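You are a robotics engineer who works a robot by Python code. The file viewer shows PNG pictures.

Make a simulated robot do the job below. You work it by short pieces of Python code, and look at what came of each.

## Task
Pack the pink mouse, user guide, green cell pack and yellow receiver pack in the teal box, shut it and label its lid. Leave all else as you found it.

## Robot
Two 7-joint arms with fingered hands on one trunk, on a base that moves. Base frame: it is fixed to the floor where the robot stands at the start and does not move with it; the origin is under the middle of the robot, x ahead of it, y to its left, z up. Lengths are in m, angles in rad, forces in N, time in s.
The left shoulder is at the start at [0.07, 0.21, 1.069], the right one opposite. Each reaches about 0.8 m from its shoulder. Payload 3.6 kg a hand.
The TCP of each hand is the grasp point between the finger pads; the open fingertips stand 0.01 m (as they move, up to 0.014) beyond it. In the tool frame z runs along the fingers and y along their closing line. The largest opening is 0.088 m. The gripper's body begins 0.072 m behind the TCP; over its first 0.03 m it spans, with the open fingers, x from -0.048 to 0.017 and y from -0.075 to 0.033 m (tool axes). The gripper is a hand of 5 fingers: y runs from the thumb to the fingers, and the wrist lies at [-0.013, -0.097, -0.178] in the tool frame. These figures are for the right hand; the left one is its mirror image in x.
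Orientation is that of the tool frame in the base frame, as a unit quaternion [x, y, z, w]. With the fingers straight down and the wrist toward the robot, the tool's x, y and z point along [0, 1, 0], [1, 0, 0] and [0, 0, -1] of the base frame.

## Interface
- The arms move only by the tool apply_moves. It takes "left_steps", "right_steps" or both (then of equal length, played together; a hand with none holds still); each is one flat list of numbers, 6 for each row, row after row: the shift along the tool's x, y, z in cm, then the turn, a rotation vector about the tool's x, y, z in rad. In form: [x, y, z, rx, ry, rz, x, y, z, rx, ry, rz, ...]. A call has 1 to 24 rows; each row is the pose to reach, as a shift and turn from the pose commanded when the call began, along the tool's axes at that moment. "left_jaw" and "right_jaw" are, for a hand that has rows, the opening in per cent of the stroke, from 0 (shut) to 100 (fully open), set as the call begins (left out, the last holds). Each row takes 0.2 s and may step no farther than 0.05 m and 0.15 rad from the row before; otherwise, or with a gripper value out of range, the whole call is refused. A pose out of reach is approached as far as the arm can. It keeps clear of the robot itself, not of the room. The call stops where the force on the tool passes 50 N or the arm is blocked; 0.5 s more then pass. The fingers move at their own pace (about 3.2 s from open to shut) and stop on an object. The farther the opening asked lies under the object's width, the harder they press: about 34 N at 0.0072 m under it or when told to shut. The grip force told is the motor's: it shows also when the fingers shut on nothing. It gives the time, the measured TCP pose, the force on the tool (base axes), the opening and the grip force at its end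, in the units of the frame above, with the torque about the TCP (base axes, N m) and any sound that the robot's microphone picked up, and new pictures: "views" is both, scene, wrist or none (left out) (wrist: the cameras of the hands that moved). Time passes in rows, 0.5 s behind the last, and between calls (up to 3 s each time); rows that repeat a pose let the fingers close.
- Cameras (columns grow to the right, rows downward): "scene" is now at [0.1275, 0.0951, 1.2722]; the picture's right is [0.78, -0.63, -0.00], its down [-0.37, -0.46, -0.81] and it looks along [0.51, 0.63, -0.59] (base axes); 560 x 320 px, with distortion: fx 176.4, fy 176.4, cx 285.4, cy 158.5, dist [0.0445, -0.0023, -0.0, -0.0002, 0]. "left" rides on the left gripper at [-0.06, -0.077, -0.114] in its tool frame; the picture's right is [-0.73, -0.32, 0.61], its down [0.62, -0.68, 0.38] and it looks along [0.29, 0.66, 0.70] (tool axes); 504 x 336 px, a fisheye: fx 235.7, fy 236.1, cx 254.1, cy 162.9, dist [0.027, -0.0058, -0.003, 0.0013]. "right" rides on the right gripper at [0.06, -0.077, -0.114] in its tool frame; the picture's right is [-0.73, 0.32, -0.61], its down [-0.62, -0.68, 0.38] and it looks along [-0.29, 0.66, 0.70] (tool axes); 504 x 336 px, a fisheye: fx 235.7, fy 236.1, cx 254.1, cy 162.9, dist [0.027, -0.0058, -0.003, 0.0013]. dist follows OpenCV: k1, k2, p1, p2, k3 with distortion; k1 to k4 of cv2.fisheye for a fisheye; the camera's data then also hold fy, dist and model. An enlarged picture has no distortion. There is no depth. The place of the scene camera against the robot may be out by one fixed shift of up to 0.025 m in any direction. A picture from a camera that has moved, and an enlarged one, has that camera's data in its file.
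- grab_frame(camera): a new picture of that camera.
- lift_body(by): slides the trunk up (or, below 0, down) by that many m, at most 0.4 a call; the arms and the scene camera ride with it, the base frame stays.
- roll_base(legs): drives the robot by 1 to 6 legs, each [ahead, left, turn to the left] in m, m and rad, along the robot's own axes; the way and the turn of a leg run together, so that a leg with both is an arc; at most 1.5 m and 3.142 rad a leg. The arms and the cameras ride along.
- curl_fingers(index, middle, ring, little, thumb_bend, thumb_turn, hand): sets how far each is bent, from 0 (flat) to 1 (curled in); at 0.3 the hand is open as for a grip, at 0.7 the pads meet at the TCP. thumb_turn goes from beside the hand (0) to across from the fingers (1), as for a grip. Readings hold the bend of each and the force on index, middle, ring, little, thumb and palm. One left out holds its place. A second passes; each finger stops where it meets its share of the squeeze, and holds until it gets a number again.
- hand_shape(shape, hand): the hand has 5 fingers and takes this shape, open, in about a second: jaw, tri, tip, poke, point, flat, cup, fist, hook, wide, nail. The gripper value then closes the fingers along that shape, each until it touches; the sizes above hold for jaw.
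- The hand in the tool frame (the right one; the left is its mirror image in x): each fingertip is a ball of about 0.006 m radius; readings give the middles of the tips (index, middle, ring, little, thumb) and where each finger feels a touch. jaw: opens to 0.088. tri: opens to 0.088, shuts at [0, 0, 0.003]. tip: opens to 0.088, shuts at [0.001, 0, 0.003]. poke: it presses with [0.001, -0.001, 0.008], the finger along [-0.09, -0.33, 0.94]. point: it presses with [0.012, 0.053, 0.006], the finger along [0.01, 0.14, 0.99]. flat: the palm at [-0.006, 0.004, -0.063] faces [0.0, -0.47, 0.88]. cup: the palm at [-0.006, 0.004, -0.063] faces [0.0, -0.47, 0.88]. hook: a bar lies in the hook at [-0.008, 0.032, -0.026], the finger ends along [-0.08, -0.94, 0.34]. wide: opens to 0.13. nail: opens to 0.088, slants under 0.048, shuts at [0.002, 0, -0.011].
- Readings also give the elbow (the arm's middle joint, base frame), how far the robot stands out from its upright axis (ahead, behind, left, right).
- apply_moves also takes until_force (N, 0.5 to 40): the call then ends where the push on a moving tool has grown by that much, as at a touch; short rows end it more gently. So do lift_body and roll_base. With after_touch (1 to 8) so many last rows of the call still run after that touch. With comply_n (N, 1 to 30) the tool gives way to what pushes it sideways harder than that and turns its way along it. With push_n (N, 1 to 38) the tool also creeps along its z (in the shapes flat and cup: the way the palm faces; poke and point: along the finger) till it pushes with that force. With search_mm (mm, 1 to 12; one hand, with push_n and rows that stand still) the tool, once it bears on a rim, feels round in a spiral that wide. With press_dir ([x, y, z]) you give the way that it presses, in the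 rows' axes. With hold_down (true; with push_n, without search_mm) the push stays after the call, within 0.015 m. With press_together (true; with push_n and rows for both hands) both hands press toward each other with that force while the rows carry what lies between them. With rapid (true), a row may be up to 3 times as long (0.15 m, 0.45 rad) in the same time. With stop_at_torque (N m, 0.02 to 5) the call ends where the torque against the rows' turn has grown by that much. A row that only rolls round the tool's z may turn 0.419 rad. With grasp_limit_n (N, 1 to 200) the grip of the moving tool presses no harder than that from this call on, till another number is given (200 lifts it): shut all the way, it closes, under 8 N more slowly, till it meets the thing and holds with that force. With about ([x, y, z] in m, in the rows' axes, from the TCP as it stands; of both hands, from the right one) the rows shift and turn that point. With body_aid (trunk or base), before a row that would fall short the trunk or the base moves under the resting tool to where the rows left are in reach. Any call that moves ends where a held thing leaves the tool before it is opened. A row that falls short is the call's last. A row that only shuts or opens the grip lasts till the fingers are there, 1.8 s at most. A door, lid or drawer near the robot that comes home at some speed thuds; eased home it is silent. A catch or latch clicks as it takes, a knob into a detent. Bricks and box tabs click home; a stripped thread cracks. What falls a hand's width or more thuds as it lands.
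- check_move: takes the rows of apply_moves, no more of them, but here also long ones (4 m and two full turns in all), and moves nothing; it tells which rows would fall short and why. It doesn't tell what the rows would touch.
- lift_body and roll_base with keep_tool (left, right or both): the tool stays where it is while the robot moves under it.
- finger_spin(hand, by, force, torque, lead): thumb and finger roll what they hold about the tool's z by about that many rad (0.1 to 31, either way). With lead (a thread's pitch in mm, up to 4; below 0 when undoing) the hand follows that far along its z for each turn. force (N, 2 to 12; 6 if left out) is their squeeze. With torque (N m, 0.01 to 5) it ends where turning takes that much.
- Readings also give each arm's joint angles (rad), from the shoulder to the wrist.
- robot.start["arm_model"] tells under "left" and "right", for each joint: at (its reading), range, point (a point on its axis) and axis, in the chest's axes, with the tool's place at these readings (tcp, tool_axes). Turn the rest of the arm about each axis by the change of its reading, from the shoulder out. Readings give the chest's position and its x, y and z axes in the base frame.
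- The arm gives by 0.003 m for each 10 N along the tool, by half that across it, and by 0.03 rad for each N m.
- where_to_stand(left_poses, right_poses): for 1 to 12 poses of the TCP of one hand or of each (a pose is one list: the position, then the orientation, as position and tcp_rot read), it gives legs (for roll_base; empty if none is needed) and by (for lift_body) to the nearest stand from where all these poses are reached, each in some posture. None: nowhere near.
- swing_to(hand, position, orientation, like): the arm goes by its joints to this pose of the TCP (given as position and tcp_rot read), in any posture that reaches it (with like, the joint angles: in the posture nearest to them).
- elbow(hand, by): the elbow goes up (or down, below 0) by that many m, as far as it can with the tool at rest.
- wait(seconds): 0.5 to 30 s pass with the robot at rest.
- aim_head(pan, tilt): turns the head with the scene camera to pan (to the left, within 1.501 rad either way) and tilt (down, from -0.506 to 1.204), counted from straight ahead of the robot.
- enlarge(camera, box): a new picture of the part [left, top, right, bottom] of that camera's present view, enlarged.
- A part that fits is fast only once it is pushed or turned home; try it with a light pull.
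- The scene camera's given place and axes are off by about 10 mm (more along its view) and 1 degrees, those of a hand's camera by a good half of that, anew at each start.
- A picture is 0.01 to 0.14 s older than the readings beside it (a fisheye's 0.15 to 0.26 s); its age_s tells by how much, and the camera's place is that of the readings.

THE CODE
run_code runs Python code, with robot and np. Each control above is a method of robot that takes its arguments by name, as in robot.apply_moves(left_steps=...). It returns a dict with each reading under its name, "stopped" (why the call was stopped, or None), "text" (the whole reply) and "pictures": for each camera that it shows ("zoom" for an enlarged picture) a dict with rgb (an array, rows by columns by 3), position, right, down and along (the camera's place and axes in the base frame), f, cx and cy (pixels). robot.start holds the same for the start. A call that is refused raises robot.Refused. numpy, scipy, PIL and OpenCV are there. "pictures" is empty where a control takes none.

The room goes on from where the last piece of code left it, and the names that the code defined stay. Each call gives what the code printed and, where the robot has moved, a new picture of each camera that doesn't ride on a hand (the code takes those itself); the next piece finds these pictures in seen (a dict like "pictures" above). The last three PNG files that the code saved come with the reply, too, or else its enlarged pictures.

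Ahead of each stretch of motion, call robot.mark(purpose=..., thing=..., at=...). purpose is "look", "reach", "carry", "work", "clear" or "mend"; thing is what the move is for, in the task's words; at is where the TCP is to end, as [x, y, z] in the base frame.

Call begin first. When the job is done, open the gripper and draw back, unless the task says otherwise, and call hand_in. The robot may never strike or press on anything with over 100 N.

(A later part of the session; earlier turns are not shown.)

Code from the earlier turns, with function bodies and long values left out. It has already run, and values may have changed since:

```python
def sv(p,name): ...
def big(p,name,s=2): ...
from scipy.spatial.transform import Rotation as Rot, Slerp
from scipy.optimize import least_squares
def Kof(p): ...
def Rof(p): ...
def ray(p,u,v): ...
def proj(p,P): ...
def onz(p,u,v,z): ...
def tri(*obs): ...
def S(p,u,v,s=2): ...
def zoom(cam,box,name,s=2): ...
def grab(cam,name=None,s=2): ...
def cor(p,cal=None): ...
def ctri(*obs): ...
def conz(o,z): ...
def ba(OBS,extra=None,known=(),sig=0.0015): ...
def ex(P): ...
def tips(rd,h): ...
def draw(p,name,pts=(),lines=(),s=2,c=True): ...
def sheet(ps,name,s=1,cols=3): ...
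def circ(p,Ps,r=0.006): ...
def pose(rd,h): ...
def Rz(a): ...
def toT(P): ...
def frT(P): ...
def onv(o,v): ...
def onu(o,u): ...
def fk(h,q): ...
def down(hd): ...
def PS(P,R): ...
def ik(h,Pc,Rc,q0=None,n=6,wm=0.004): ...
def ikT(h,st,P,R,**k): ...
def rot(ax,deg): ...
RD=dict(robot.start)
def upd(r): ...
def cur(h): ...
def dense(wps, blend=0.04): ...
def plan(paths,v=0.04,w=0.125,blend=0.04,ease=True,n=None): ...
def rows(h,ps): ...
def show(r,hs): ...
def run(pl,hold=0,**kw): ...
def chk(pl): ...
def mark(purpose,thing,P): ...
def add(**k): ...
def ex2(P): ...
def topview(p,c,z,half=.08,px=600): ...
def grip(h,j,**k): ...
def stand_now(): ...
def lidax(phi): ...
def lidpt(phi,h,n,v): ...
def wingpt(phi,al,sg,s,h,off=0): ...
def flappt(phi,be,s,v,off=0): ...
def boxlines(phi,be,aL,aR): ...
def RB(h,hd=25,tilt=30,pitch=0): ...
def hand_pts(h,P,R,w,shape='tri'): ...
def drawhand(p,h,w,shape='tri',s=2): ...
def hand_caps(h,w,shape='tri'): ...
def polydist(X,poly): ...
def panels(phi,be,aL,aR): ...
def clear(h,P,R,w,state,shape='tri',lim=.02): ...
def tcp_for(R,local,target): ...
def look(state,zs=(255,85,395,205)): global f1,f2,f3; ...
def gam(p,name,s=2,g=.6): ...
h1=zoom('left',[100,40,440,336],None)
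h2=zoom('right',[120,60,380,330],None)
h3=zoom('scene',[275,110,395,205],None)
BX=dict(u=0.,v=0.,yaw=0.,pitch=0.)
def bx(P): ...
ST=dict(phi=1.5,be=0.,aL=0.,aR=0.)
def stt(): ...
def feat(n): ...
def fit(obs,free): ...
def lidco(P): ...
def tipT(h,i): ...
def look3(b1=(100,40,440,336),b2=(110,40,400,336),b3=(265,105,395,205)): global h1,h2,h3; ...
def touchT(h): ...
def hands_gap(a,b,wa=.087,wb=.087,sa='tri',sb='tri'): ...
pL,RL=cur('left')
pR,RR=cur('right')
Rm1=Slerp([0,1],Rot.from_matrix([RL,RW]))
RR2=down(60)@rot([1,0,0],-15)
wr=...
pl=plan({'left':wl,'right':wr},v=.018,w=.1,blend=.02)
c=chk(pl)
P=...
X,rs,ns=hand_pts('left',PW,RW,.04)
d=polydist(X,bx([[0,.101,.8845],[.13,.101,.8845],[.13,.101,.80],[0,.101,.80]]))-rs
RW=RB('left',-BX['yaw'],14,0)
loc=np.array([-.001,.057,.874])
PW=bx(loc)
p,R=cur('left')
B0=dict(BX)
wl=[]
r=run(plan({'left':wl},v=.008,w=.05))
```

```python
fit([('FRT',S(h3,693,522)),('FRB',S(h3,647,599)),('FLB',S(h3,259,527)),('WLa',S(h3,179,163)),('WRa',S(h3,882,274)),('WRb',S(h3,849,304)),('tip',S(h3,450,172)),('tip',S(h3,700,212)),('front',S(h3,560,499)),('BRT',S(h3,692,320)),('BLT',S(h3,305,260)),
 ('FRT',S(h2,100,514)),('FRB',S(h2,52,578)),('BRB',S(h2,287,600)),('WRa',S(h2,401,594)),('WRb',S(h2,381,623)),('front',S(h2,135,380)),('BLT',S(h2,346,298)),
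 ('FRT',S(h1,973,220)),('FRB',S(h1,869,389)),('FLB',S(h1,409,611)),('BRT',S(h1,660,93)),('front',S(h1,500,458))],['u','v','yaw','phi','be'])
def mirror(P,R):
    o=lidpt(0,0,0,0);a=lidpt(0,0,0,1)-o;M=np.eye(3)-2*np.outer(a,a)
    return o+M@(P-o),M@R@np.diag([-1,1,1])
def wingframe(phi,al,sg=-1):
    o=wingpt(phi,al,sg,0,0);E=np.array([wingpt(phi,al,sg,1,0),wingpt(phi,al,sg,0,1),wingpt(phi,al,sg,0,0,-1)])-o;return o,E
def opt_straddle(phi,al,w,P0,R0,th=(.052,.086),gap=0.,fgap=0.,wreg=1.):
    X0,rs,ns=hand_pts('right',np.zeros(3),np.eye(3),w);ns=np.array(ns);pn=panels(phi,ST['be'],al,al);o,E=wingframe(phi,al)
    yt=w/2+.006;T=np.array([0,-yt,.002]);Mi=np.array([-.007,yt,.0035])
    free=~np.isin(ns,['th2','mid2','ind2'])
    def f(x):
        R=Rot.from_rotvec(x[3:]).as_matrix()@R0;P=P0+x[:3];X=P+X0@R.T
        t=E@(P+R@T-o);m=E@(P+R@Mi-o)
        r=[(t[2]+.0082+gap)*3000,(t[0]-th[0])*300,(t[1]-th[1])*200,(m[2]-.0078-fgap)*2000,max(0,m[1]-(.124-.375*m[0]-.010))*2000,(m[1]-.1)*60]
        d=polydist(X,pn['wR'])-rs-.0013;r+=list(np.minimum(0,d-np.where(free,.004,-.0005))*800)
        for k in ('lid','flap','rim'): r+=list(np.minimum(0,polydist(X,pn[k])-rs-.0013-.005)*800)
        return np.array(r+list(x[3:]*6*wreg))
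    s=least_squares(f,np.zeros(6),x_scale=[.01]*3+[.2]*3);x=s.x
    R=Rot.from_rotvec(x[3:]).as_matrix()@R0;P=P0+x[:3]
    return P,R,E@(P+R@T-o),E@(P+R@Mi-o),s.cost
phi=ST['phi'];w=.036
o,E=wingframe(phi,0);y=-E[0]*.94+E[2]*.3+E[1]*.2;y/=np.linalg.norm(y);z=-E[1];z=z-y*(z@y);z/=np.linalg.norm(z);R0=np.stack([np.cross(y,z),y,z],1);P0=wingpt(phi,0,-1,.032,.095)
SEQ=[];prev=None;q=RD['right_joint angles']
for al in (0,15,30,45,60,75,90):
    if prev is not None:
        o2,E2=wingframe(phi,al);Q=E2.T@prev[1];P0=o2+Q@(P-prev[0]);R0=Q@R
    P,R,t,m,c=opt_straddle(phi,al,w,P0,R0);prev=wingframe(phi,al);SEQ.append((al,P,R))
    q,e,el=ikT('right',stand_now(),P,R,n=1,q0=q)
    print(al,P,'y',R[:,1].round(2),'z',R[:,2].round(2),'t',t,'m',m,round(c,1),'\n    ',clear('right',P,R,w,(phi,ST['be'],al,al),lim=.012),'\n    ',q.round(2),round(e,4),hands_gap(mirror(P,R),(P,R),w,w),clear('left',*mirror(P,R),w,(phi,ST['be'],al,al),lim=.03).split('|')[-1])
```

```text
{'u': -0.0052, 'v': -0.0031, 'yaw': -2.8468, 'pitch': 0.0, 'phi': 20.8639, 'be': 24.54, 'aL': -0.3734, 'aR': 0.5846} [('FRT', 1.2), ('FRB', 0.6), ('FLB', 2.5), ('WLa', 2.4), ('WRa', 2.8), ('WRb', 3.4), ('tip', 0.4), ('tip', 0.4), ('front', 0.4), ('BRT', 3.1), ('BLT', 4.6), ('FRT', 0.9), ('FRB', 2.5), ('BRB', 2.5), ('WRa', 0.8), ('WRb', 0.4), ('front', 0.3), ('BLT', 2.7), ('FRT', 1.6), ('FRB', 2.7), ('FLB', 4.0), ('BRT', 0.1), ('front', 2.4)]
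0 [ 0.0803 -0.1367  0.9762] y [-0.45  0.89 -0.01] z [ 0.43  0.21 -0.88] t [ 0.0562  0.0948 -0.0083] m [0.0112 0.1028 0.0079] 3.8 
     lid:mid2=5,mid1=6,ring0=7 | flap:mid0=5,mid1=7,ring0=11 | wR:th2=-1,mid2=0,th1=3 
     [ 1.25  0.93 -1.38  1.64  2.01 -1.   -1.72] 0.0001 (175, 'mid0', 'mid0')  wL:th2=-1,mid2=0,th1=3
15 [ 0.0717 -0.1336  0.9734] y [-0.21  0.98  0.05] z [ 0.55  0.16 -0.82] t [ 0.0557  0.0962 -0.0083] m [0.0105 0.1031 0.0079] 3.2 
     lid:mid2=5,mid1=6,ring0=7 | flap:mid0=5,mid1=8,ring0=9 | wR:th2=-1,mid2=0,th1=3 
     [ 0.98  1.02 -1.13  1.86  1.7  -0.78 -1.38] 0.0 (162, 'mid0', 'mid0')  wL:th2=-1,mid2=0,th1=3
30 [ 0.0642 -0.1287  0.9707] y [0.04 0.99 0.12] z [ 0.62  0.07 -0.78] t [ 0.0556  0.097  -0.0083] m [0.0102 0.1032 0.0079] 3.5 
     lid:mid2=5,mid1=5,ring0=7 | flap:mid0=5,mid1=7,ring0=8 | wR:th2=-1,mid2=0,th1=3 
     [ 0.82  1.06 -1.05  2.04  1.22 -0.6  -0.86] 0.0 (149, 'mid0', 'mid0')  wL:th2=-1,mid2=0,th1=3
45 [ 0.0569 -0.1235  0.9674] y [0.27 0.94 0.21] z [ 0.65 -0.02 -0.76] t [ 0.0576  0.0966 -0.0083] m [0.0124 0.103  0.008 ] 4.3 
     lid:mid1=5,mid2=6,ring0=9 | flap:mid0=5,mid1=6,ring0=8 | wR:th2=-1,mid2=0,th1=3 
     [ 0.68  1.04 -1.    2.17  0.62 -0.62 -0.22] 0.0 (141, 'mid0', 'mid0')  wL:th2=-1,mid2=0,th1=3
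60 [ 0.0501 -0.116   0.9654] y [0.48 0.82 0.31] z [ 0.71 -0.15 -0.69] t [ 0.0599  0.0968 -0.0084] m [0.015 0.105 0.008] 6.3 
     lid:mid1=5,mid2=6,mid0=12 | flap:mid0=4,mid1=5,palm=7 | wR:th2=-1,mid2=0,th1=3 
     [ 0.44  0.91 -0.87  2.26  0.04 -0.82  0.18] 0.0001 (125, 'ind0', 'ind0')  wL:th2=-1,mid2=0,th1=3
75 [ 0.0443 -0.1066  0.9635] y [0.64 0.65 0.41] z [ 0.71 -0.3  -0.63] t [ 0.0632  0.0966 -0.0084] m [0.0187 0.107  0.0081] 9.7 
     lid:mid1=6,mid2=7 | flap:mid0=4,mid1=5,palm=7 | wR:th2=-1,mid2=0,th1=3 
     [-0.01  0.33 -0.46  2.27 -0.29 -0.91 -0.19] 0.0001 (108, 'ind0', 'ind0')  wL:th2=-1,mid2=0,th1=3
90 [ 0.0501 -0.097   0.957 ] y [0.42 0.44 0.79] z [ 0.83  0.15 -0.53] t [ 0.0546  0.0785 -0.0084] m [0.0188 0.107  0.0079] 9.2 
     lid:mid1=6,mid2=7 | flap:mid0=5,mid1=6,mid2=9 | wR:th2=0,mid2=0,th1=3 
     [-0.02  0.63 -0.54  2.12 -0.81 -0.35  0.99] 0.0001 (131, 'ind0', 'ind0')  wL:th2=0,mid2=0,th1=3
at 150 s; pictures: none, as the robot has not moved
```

```python
RWf=RB('right',-3,58,10)
def wingtcp(h,R,al,s,hh,off,phi=None):
    sg=-1 if h=='right' else 1
    return tcp_for(R,[0,.049,.003],wingpt(ST['phi'] if phi is None else phi,al,sg,s,hh,off))
q=RD['right_joint angles']
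ARC=[(0,.056,.02,21),(0,.056,.009,21),(15,.056,.009,21),(30,.055,.009,21),(45,.054,.009,20),(60,.053,.009,19),(75,.052,.009,18),(90,.052,.009,18),(105,.052,.009,18),(122,.052,.009,19)]
for al,s_,off,ph in ARC:
    P=wingtcp('right',RWf,al,s_,.072,off,ph);q,e,el=ikT('right',stand_now(),P,RWf,n=1,q0=q)
    print(al,P,clear('right',P,RWf,.087,(ph,ST['be'],0,al),lim=.015),q.round(2),round(e,4),hands_gap(cur('left'),(P,RWf),.002))
P0=wingtcp('right',RWf,0,.056,.072,.022)
pl=plan({'right':[(P0+[.005,-.045,.03],RWf),(P0,RWf)]},v=.022,w=.09,blend=.02);c=chk(pl)
for P,R in pl['right']: print(P,clear('right',P,R,.087,stt(),lim=.03))
```

```text
0 [ 0.0624 -0.1583  0.9504] wR:mid2=12,ring0=13,ind2=14 [ 0.86  1.2  -1.38  1.87  0.87  0.07  1.38] 0.0 (192, 'cam', 'th2')
0 [ 0.0521 -0.1578  0.9465] wR:mid2=1,ind2=3,ind1=4 [ 0.77  1.21 -1.3   1.9   0.91  0.06  1.3 ] 0.0 (188, 'cam', 'th2')
15 [ 0.0383 -0.1576  0.9412] wR:mid2=2,ind2=2,ind1=8 [ 0.64  1.22 -1.19  1.93  0.95  0.05  1.22] 0.0 (184, 'cam', 'th2')
30 [ 0.0255 -0.1526  0.9362] wR:ind2=1,mid2=2,ind1=9 [ 0.47  1.21 -1.03  1.97  1.01  0.02  1.11] 0.0 (178, 'cam', 'th2')
45 [ 0.0156 -0.1446  0.9328] wR:ind2=0,mid2=3,ind1=10 [ 0.3   1.17 -0.85  2.    1.01 -0.04  1.05] 0.0 (169, 'cam', 'th2')
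60 [ 0.0081 -0.1339  0.9306] wR:ind2=-1,mid2=4,ind1=11 [ 0.18  1.12 -0.72  2.03  0.95 -0.1   1.05] 0.0 (159, 'cam', 'th2')
75 [ 0.0035 -0.1215  0.9297] wR:ind2=-2,mid2=4,ind1=11 [ 0.11  1.06 -0.65  2.06  0.88 -0.16  1.07] 0.0 (148, 'cam', 'th2')
90 [ 0.0002 -0.1082  0.9285] wR:ind2=-2,mid2=5,ind1=10 [ 0.08  1.   -0.6   2.08  0.82 -0.21  1.09] 0.0 (137, 'cam', 'th2')
105 [ 0.0004 -0.0944  0.9283] wR:ind2=-2,mid2=5,ind1=8 [ 0.07  0.93 -0.58  2.08  0.77 -0.27  1.1 ] 0.0 (126, 'cam', 'th2')
122 [ 0.0037 -0.0794  0.9282] wR:ind2=-2,mid2=4,ind1=6 [ 0.07  0.87 -0.58  2.08  0.73 -0.32  1.09] 0.0 (116, 'cam', 'th2')
18 rows: every row is in reach
right fingertips at the last pose, as now bent (base frame): [[0.811, 0.023, 0.963], [0.816, 0.017, 0.95], [0.773, -0.045, 0.955], [0.775, -0.055, 0.95], [0.719, -0.006, 0.941]]
[ 0.0317 -0.1922  1.0774] 
[ 0.0343 -0.1929  1.0708] 
[ 0.0371 -0.1938  1.0638] 
[ 0.0398 -0.1946  1.0567] 
[ 0.0426 -0.1954  1.0497] 
[ 0.0452 -0.1962  1.0431] 
[ 0.0479 -0.197   1.0361] 
[ 0.0507 -0.1978  1.029 ] 
[ 0.0532 -0.1986  1.0225] 
[ 0.056  -0.1994  1.0154] 
[ 0.0588 -0.2003  1.0084] 
[ 0.0613 -0.201   1.0018] 
[ 0.0639 -0.2015  0.9949] 
[ 0.0659 -0.2007  0.9885] 
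[ 0.0672 -0.1987  0.9828] 
[ 0.0672 -0.1834  0.9678] wR:mid2=26,ind2=27
[ 0.0652 -0.1654  0.9558] wR:mid2=17,ring0=18,ind2=19
[ 0.0644 -0.1584  0.9512] wR:ring0=12,ring1=13,mid2=14
at 150 s; pictures: scene
```

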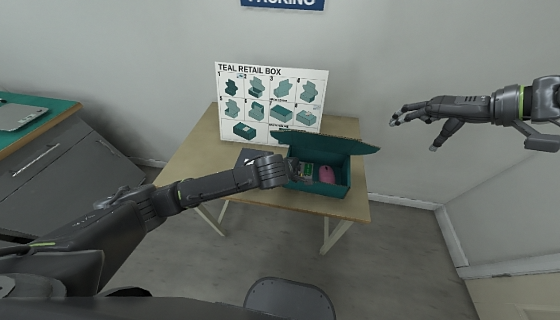

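```python
RWf=RB('right',3,42,-4)
q=RD['right_joint angles']
for al,s_,off,ph in ARC:
    P=wingtcp('right',RWf,al,s_,.075,off,ph);q,e,el=ikT('right',stand_now(),P,RWf,n=1,q0=q)
    print(al,P,clear('right',P,RWf,.087,(ph,ST['be'],0,al),lim=.015),q.round(2),round(e,4))
```

```text
0 [ 0.0613 -0.1629  0.9658] wR:mid2=11,ring0=13,ring1=14 [ 0.79  1.13 -1.01  1.9   1.4  -0.64  0.82] 0.0
0 [ 0.0511 -0.1624  0.9619] wR:mid2=0,ind2=3,ind1=10 [ 0.75  1.15 -0.99  1.93  1.37 -0.63  0.85] 0.0
15 [ 0.0373 -0.1621  0.9566] wR:mid2=1,ind2=2,ind1=11 [ 0.7   1.18 -0.97  1.98  1.33 -0.61  0.87] 0.0
30 [ 0.0245 -0.1572  0.9516] wR:ind2=0,mid2=3,ind1=11 [ 0.65  1.19 -0.96  2.03  1.27 -0.59  0.93] 0.0
45 [ 0.0146 -0.1491  0.9482] wR:ind2=-1,mid2=4,ind1=10 [ 0.63  1.19 -0.96  2.07  1.2  -0.58  0.99] 0.0
60 [ 0.0071 -0.1385  0.9461] wR:ind2=-2,mid2=5,ind1=9 [ 0.61  1.18 -0.96  2.1   1.13 -0.59  1.07] 0.0
75 [ 0.0026 -0.1261  0.9452] wR:ind2=-3,mid2=6,ind1=7 [ 0.62  1.16 -0.97  2.13  1.05 -0.61  1.14] 0.0
90 [-0.0007 -0.1127  0.9439] wR:ind2=-4,ind1=5,mid2=6 [ 0.62  1.13 -0.99  2.14  0.98 -0.63  1.2 ] 0.0
105 [-0.0005 -0.099   0.9437] wR:ind2=-4,ind1=2,mid2=6 [ 0.65  1.1  -1.02  2.15  0.92 -0.66  1.26] 0.0
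122 [ 0.0028 -0.084   0.9436] wR:ind2=-4,ind1=-1,mid1=6 [ 0.68  1.05 -1.06  2.15  0.87 -0.68  1.31] 0.0
at 150 s; pictures: none, as the robot has not moved
```

```python
P0=wingtcp('right',RWf,0,.056,.074,.021)
pl=plan({'right':[(P0+[.008,-.04,.035],RWf),(P0,RWf)]},v=.02,w=.1,blend=.02);c=chk(pl)
for P,R in pl['right'][-5:]: print(P,clear('right',P,R,.087,stt(),lim=.03))
assert 'every row is in reach' in c['text']
mark('reach','teal box',P0)
r=run(pl)
p,R=cur('left');mark('work','teal box',p)
r=upd(robot.apply_moves(left_steps=[0.]*6*4,left_jaw=0,grasp_limit_n=18,push_n=9,press_dir=[float(x) for x in R.T@[0,0,-1]],hold_down=True));show(r,['left'])
look3()
```

```text
16 rows: every row is in reach
right fingertips at the last pose, as now bent (base frame): [[0.809, 0.024, 0.963], [0.814, 0.015, 0.952], [0.779, -0.044, 0.984], [0.782, -0.055, 0.982], [0.72, -0.016, 0.967]]
[ 0.0668 -0.2     1.0058] 
[ 0.0685 -0.1964  0.997 ] 
[ 0.0669 -0.1832  0.9829] wR:mid2=25,ind2=27
[ 0.064  -0.1688  0.9703] wR:mid2=16,ind2=19,ring0=20
[ 0.0628 -0.163   0.9653] wR:mid2=13,ring0=13,ring1=14
t 153.6 stopped: None {}
right T [ 0.0633 -0.1628  0.9632] y [ 0.996  0.056 -0.07 ] z [-0.09   0.67  -0.737] F [-0.6, -0.1, -0.2] w 0.0869 g 0.1 ff [0.1, 0.0, 0.0, 0.0, 0.0, 0.1] q [1.721, 1.121, -2.171, 1.894, 1.639, -0.223, 0.86]
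{'left_touch': [[-0.0062, -0.0011, 0.004], [0.0082, -0.0012, 0.003], None, None, [0.0, -0.0038, 0.0017]], "right joints allow a turn about the tool's z of": [0.0, 0.0]}
t 154.6 stopped: None {}
left T [-0.0027  0.0582  0.8725] y [ 1.    -0.001  0.007] z [ 0.007 -0.237 -0.972] F [0.0, -1.0, 9.9] w 0.0002 g 17.8 ff [6.9, 10.3, 0.1, 0.1, 17.2, 0.0] q [0.62, 0.597, -1.133, 2.087, 0.269, -1.339, 1.33]
{'left_mean force': [0.37, -0.3, 6.38], 'left_still pressing with': 9, 'left_touch': [[-0.0053, -0.0011, 0.0022], [0.0086, 0.0, 0.0028], None, None, [-0.0001, -0.003, 0.0023]], 'right_mean force': [0.1, -0.07, 0.24], "left joints allow a turn about the tool's z of": [1.047, -0.175]}
at 155 s; pictures: scene, a.png, b.png, c.png
```

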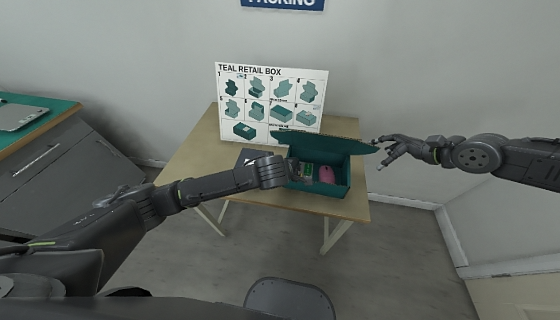

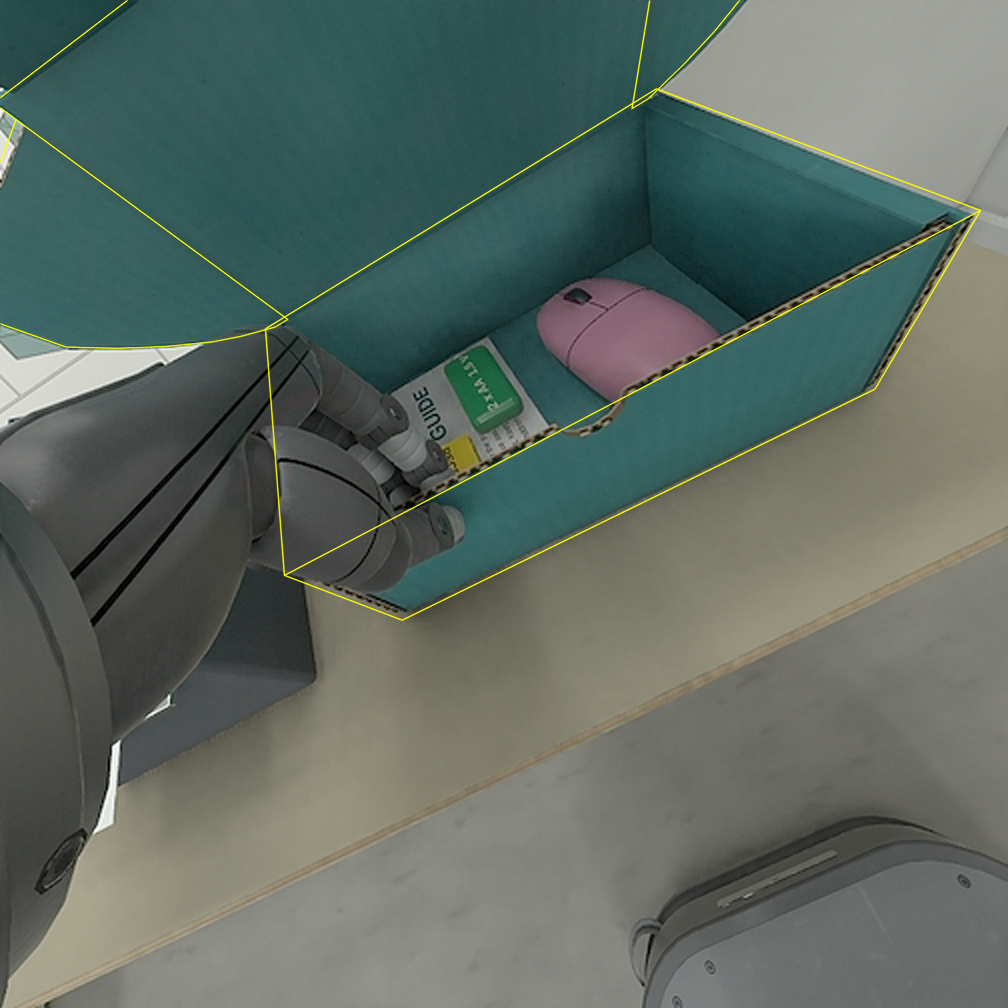

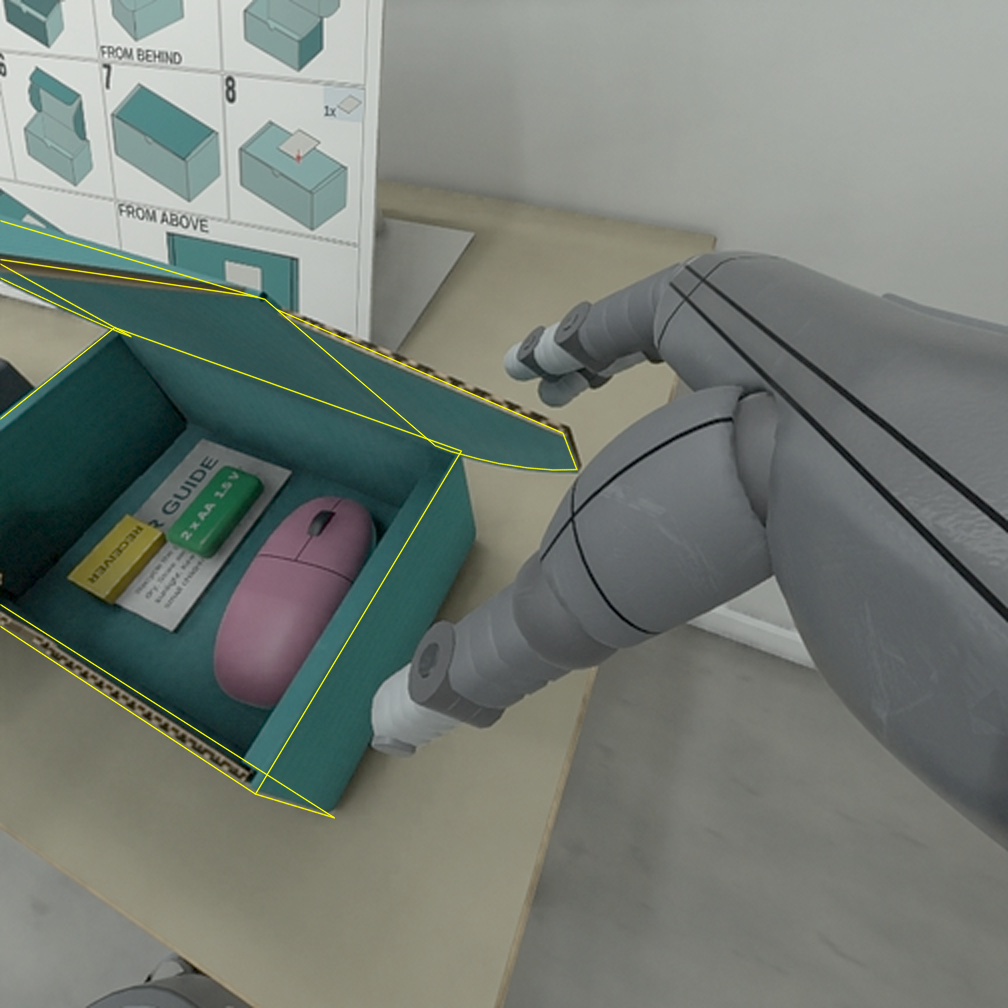

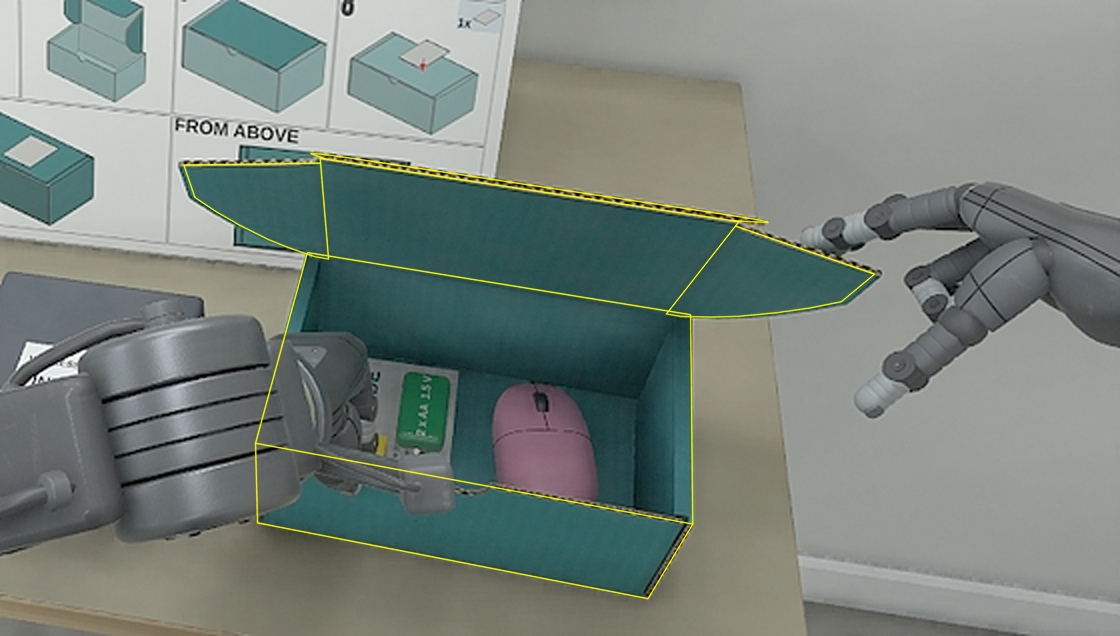

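```python
wp=[(wingtcp('right',RWf,al,s_,.074,off,ph),RWf) for al,s_,off,ph in [(0,.058,.009,21),(15,.057,.009,21),(30,.055,.009,21),(45,.054,.010,20),(60,.053,.011,19)]]
pl=plan({'right':wp},v=.008,blend=.01)
mark('work','teal box',wp[-1][0])
r=run(pl);print(r['left_contact_force']);ST.update(aR=60,aL=0);look3()
```

```text
t 157.2 stopped: None {}
right T [ 0.0128 -0.1434  0.9489] y [ 0.998  0.033 -0.06 ] z [-0.066  0.667 -0.742] F [8.3, -6.9, 6.1] w 0.0881 g 0.1 ff [1.6, 8.3, 0.0, 0.1, 0.0, 0.0] q [1.484, 1.232, -1.958, 2.103, 0.934, -0.319, 1.463]
{'left_still pressing with': 9, 'left_touch': [[-0.0056, -0.0024, 0.0024], [0.0087, -0.0004, 0.003], None, None, [0.0012, -0.0038, 0.0023]], 'right_touch': [[0.0062, 0.0487, 0.004], [-0.0077, 0.0534, 0.0045], None, None, None], "right joints allow a turn about the tool's z of": [2.618, -2.094]}
[-3.3, 1.9, 8.7]
at 157 s; pictures: scene, a.png, b.png, c.png
```

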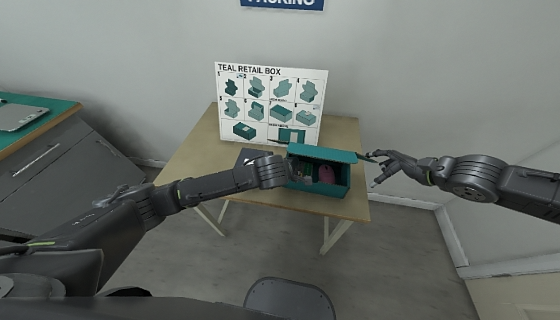

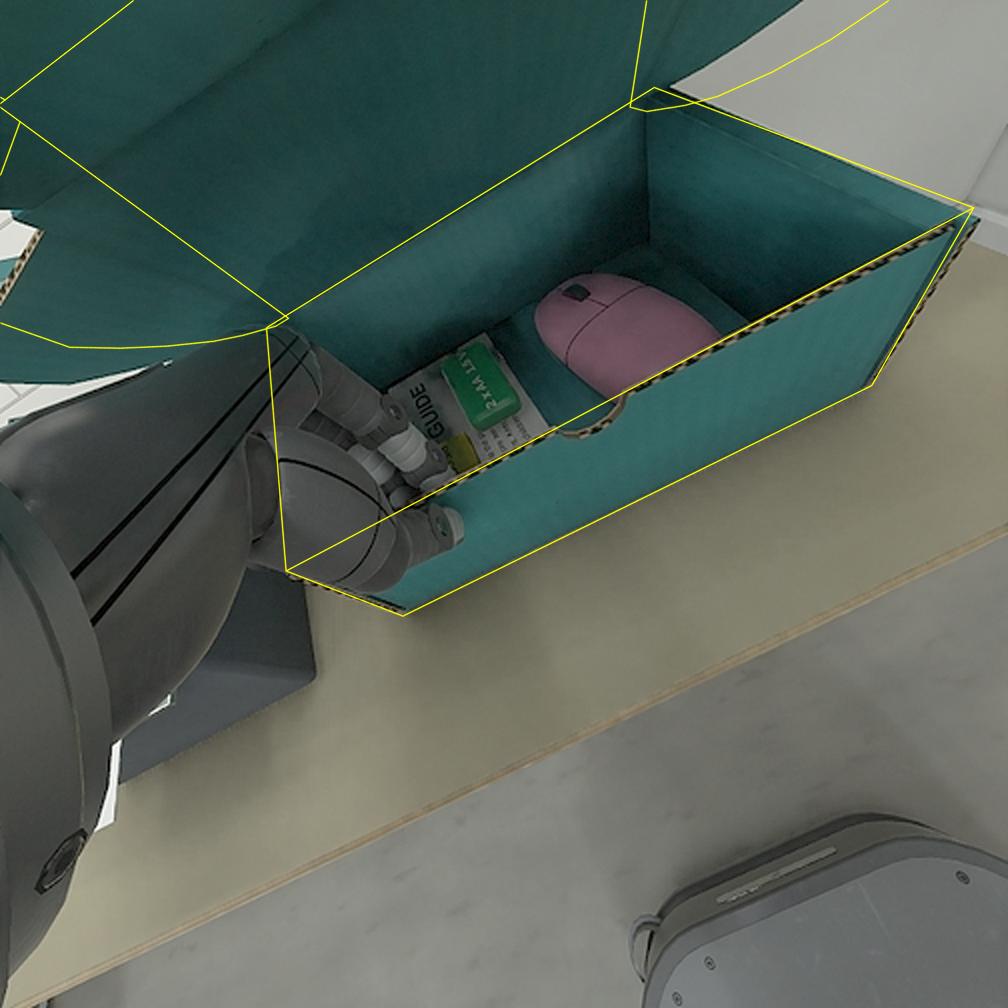

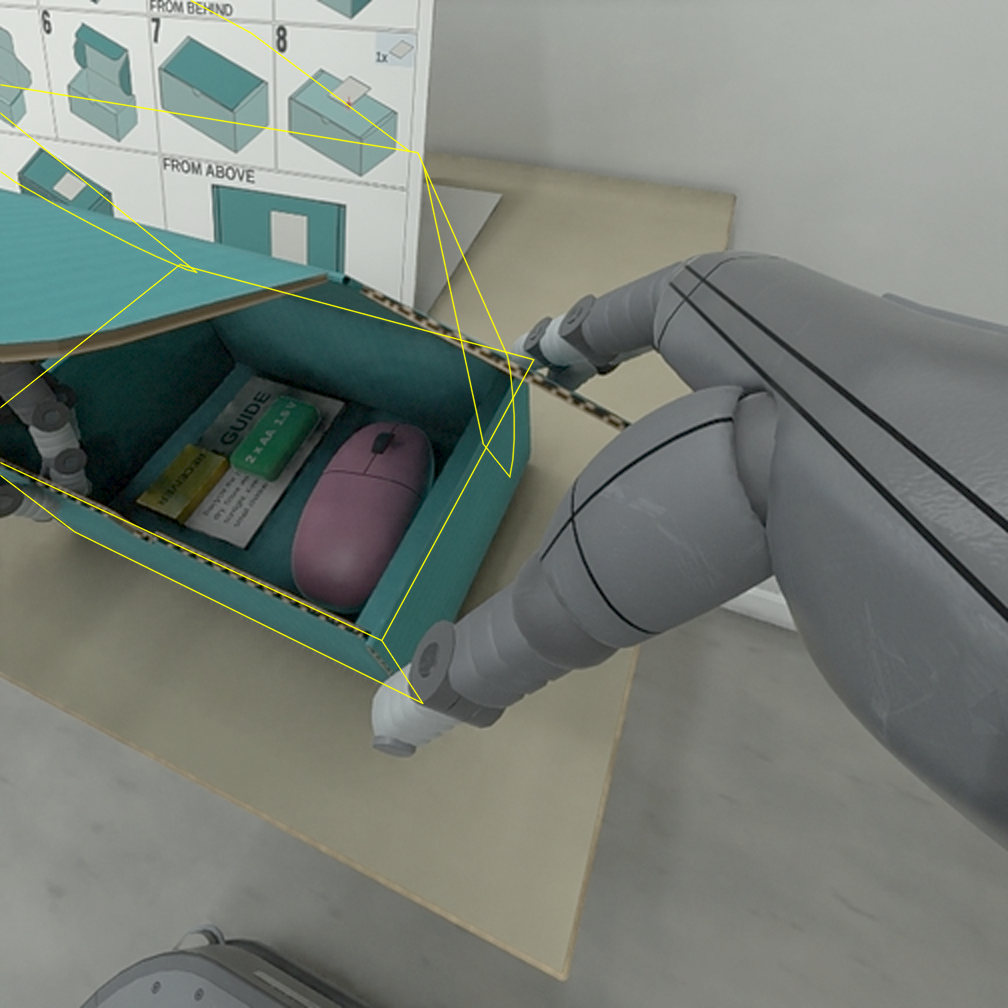

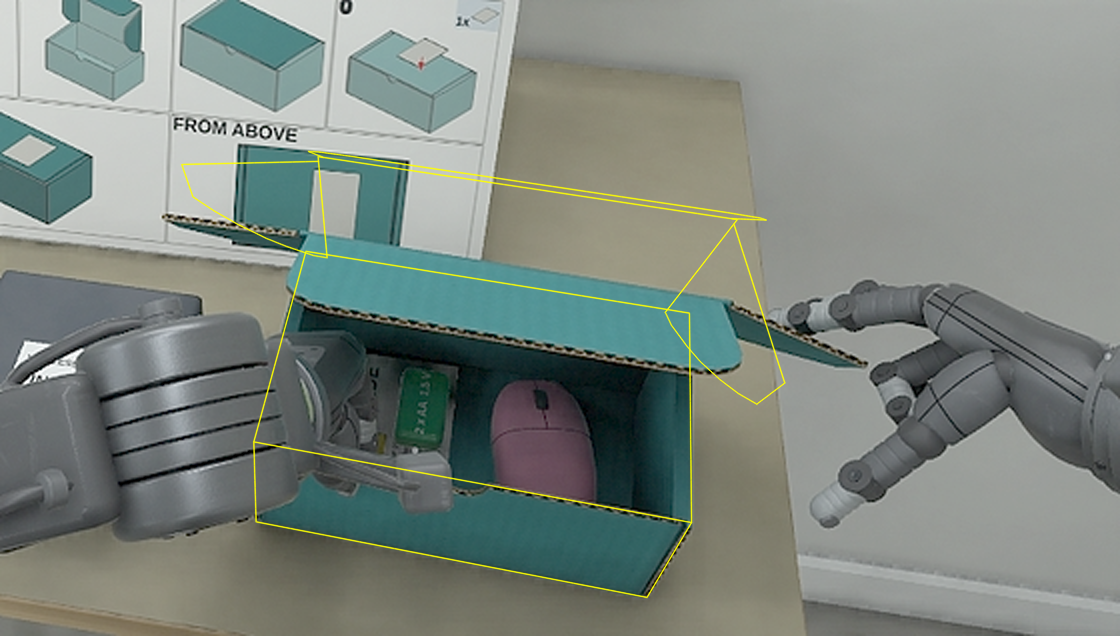

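```python
ST.update(phi=46,aR=8)
fit([('FRT',S(h3,691,524)),('FRB',S(h3,646,598)),('FLB',S(h3,259,525)),('WLa',S(h3,162,217)),('WRa',S(h3,867,366)),('tip',S(h3,450,329)),('tip',S(h3,650,363)),('CL',S(h3,303,232)),('CR',S(h3,729,299)),
 ('CR',S(h2,347,281)),('front',S(h2,200,560)),('FRT',S(h1,980,220)),('FLB',S(h1,409,611)),('CL',S(h1,13,214))],['u','v','yaw','phi','be','aR'])
print(clear('left',*cur('left'),.002,stt()))
P0=wingtcp('right',RWf,0,.058,.072,.018,3)
mark('mend','teal box',P0)
r=run(plan({'right':[(wingtcp('right',RWf,0,.056,.074,.012,28),RWf),(P0,RWf)]},v=.013));ST.update(phi=24,aR=0)
look3()
k1=zoom('right',[195,150,275,230],None);k2=zoom('scene',[330,140,360,162],None);k3=zoom('scene',[285,130,315,152],None);k4=zoom('left',[290,30,350,90],None)
sheet([np.clip((k['rgb']/255.)**.55*255,0,255).astype(np.uint8) for k in (k1,k4,k2,k3)],'a.png',1,2)
```

```text
{'u': -0.0074, 'v': -0.0031, 'yaw': -2.9814, 'pitch': 0.0, 'phi': 36.9554, 'be': 28.0587, 'aL': 0, 'aR': 12.906} [('FRT', 1.1), ('FRB', 1.6), ('FLB', 2.5), ('WLa', 3.9), ('WRa', 4.1), ('tip', 0.0), ('tip', 0.0), ('CL', 0.0), ('CR', 1.0), ('CR', 4.1), ('front', 0.1), ('FRT', 2.1), ('FLB', 4.4), ('CL', 3.2)]
rim:ind1=-9,mid1=-8,ind2=-5
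t 159.3 stopped: None {}
right T [ 0.0787 -0.16    0.9577] y [ 0.994  0.069 -0.085] z [-0.11   0.667 -0.737] F [0.4, 0.2, -0.7] w 0.0873 g 0.1 ff [0.1, 0.0, 0.0, 0.1, 0.0, 0.1] q [1.606, 1.091, -2.033, 1.812, 1.772, -0.284, 0.71]
{'left_still pressing with': 9, 'left_touch': [[-0.0059, -0.0012, 0.0029], [0.0091, 0.0002, 0.0025], None, None, [0.001, -0.0043, 0.0008]], "right joints allow a turn about the tool's z of": [0.0, 0.0]}
a.png cell 560 504
at 159 s; pictures: scene, b.png, c.png, a.png
```

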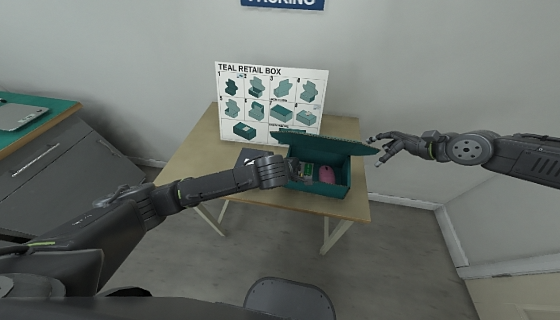

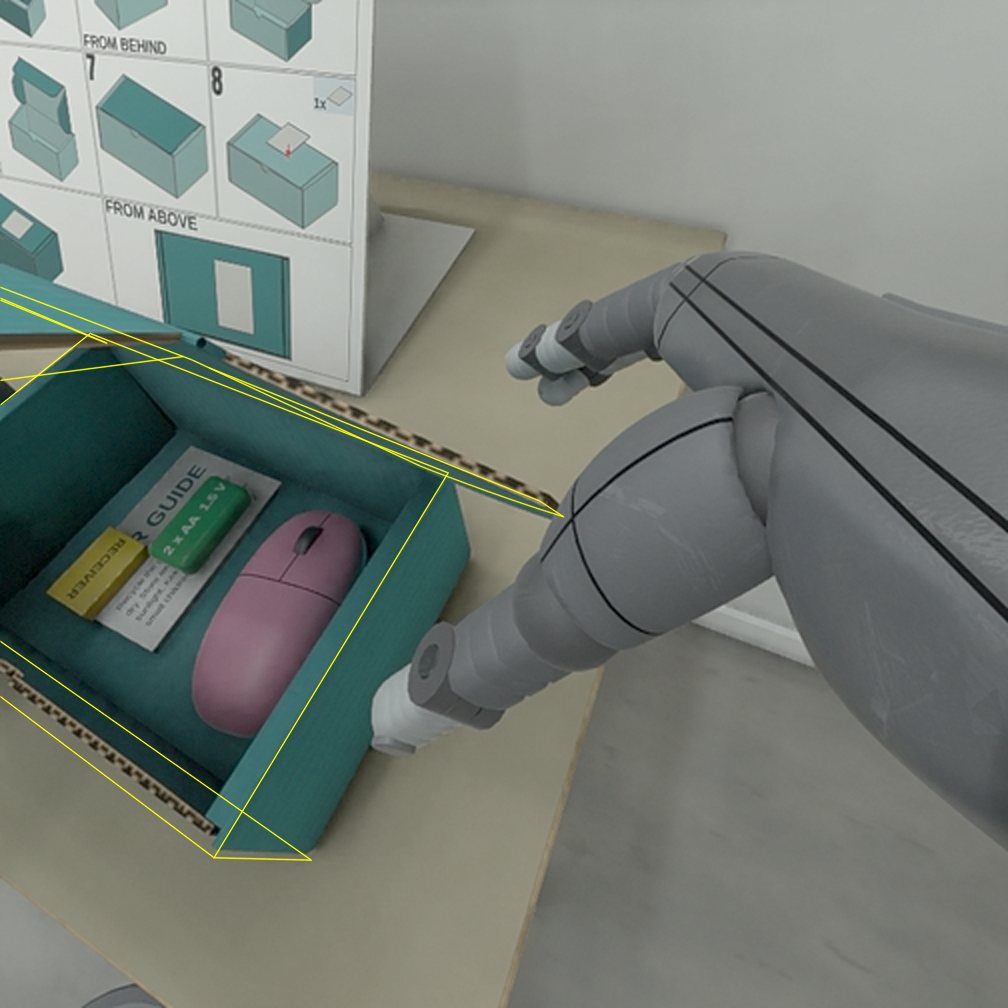

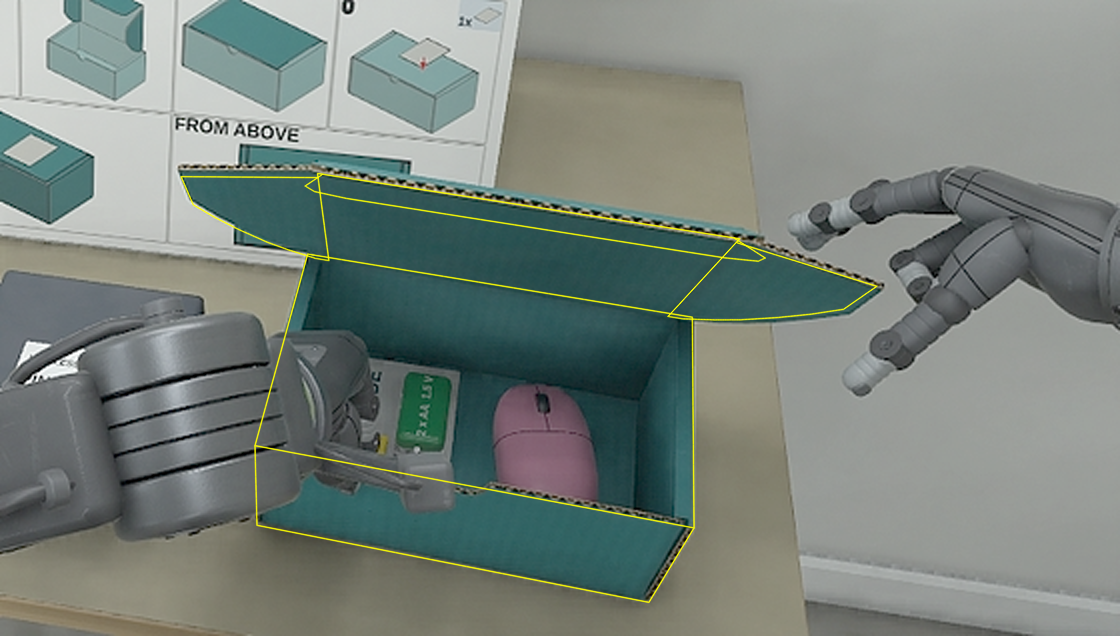

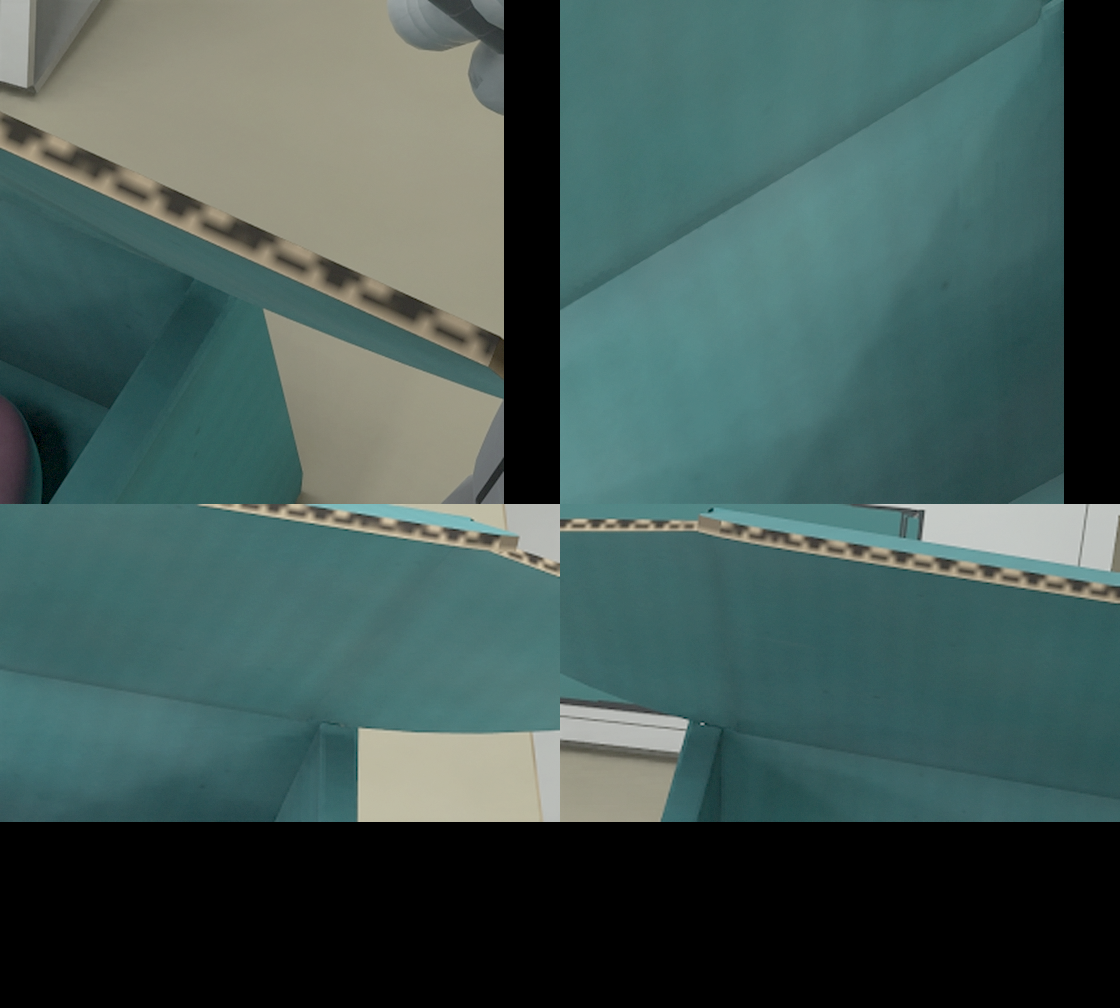

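```python
ST.update(phi=22,be=26);BX['u']=-.006
RW2=RB('right',-6,42,-4)
mt=np.array([-.007,.049,.0035])
def wt2(al,ph,s_=.061,hh=.060,off=.0075,h='right',R=None):
    sg=-1 if h=='right' else 1
    return tcp_for(RW2 if R is None else R,mt*[-sg,1,1],wingpt(ph,al,sg,s_,hh,off))
sch=[(0,22),(5,32),(14,36),(30,31),(45,27)]
for al,ph in sch+[(60,24),(75,22),(90,22),(105,22),(120,22)]: P=wt2(al,ph);print(al,P,clear('right',P,RW2,.087,(ph,26,0,al),lim=.012))
wp=[(wt2(0,22,off=.016),RW2)]+[(wt2(al,ph),RW2) for al,ph in sch]
pl=plan({'right':wp},v=.007,w=.06,blend=.008)
mark('mend','teal box',wp[-1][0])
r=run(pl,until_force=9);print(r['left_contact_force']);ST.update(aR=45,phi=27);look3()
```

```text
0 [ 0.0534 -0.1551  0.9521] wR:mid2=0,ind2=5,mid1=10
5 [ 0.039  -0.1548  0.9457] wR:mid2=0,ind2=6,ring0=11
14 [ 0.0276 -0.1537  0.9378] wR:mid2=0,ind2=4,ring0=12
30 [ 0.0177 -0.1488  0.9327] wR:mid2=0,ind2=0,ind1=11
45 [ 0.0087 -0.1402  0.9299] wR:ind2=-3,mid2=0,ind1=8
60 [ 0.001  -0.1283  0.9285] wR:ind2=-6,mid2=0,ind1=5
75 [-0.0043 -0.1141  0.9279] wR:ind2=-7,mid2=0,ind1=2
90 [-0.0072 -0.0984  0.9264] wR:ind2=-8,ind1=-1,mid2=0
105 [-0.0063 -0.0823  0.9265] wR:ind2=-7,ind1=-4,mid2=0
120 [-0.0015 -0.0671  0.9281] wR:ind2=-7,ind1=-7,mid2=0
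t 163.1 stopped: stopped in row 14 (right hand): the force on the tool changed by as much as was asked; the commanded pose now lies on the row's line, as far along as the tool got {}
right T [ 0.0186 -0.1506  0.9357] y [ 0.992 -0.111 -0.053] z [ 0.034  0.661 -0.749] F [5.1, -1.1, 3.0] w 0.0866 g 0.0 ff [0.9, 4.5, 0.1, 0.1, 0.1, 0.0] q [1.321, 1.244, -1.826, 2.133, 0.571, -0.424, 1.836]
{'left_still pressing with': 9, 'left_touch': [[-0.0067, -0.0002, 0.0021], [0.0094, 0.0004, 0.0034], None, None, [0.0003, -0.0039, 0.0022]], 'right_touch': [[0.0061, 0.0442, 0.0063], [-0.0081, 0.0467, 0.0065], None, None, None], "right joints allow a turn about the tool's z of": [2.967, -2.443], 'stopped in row 14 (right hand)': "the force on the tool changed by as much as was asked; the commanded pose now lies on the row's line, as far along as the tool got"}
[-2.3, 0.6, 9.0]
at 163 s; pictures: scene, a.png, b.png, c.png
```

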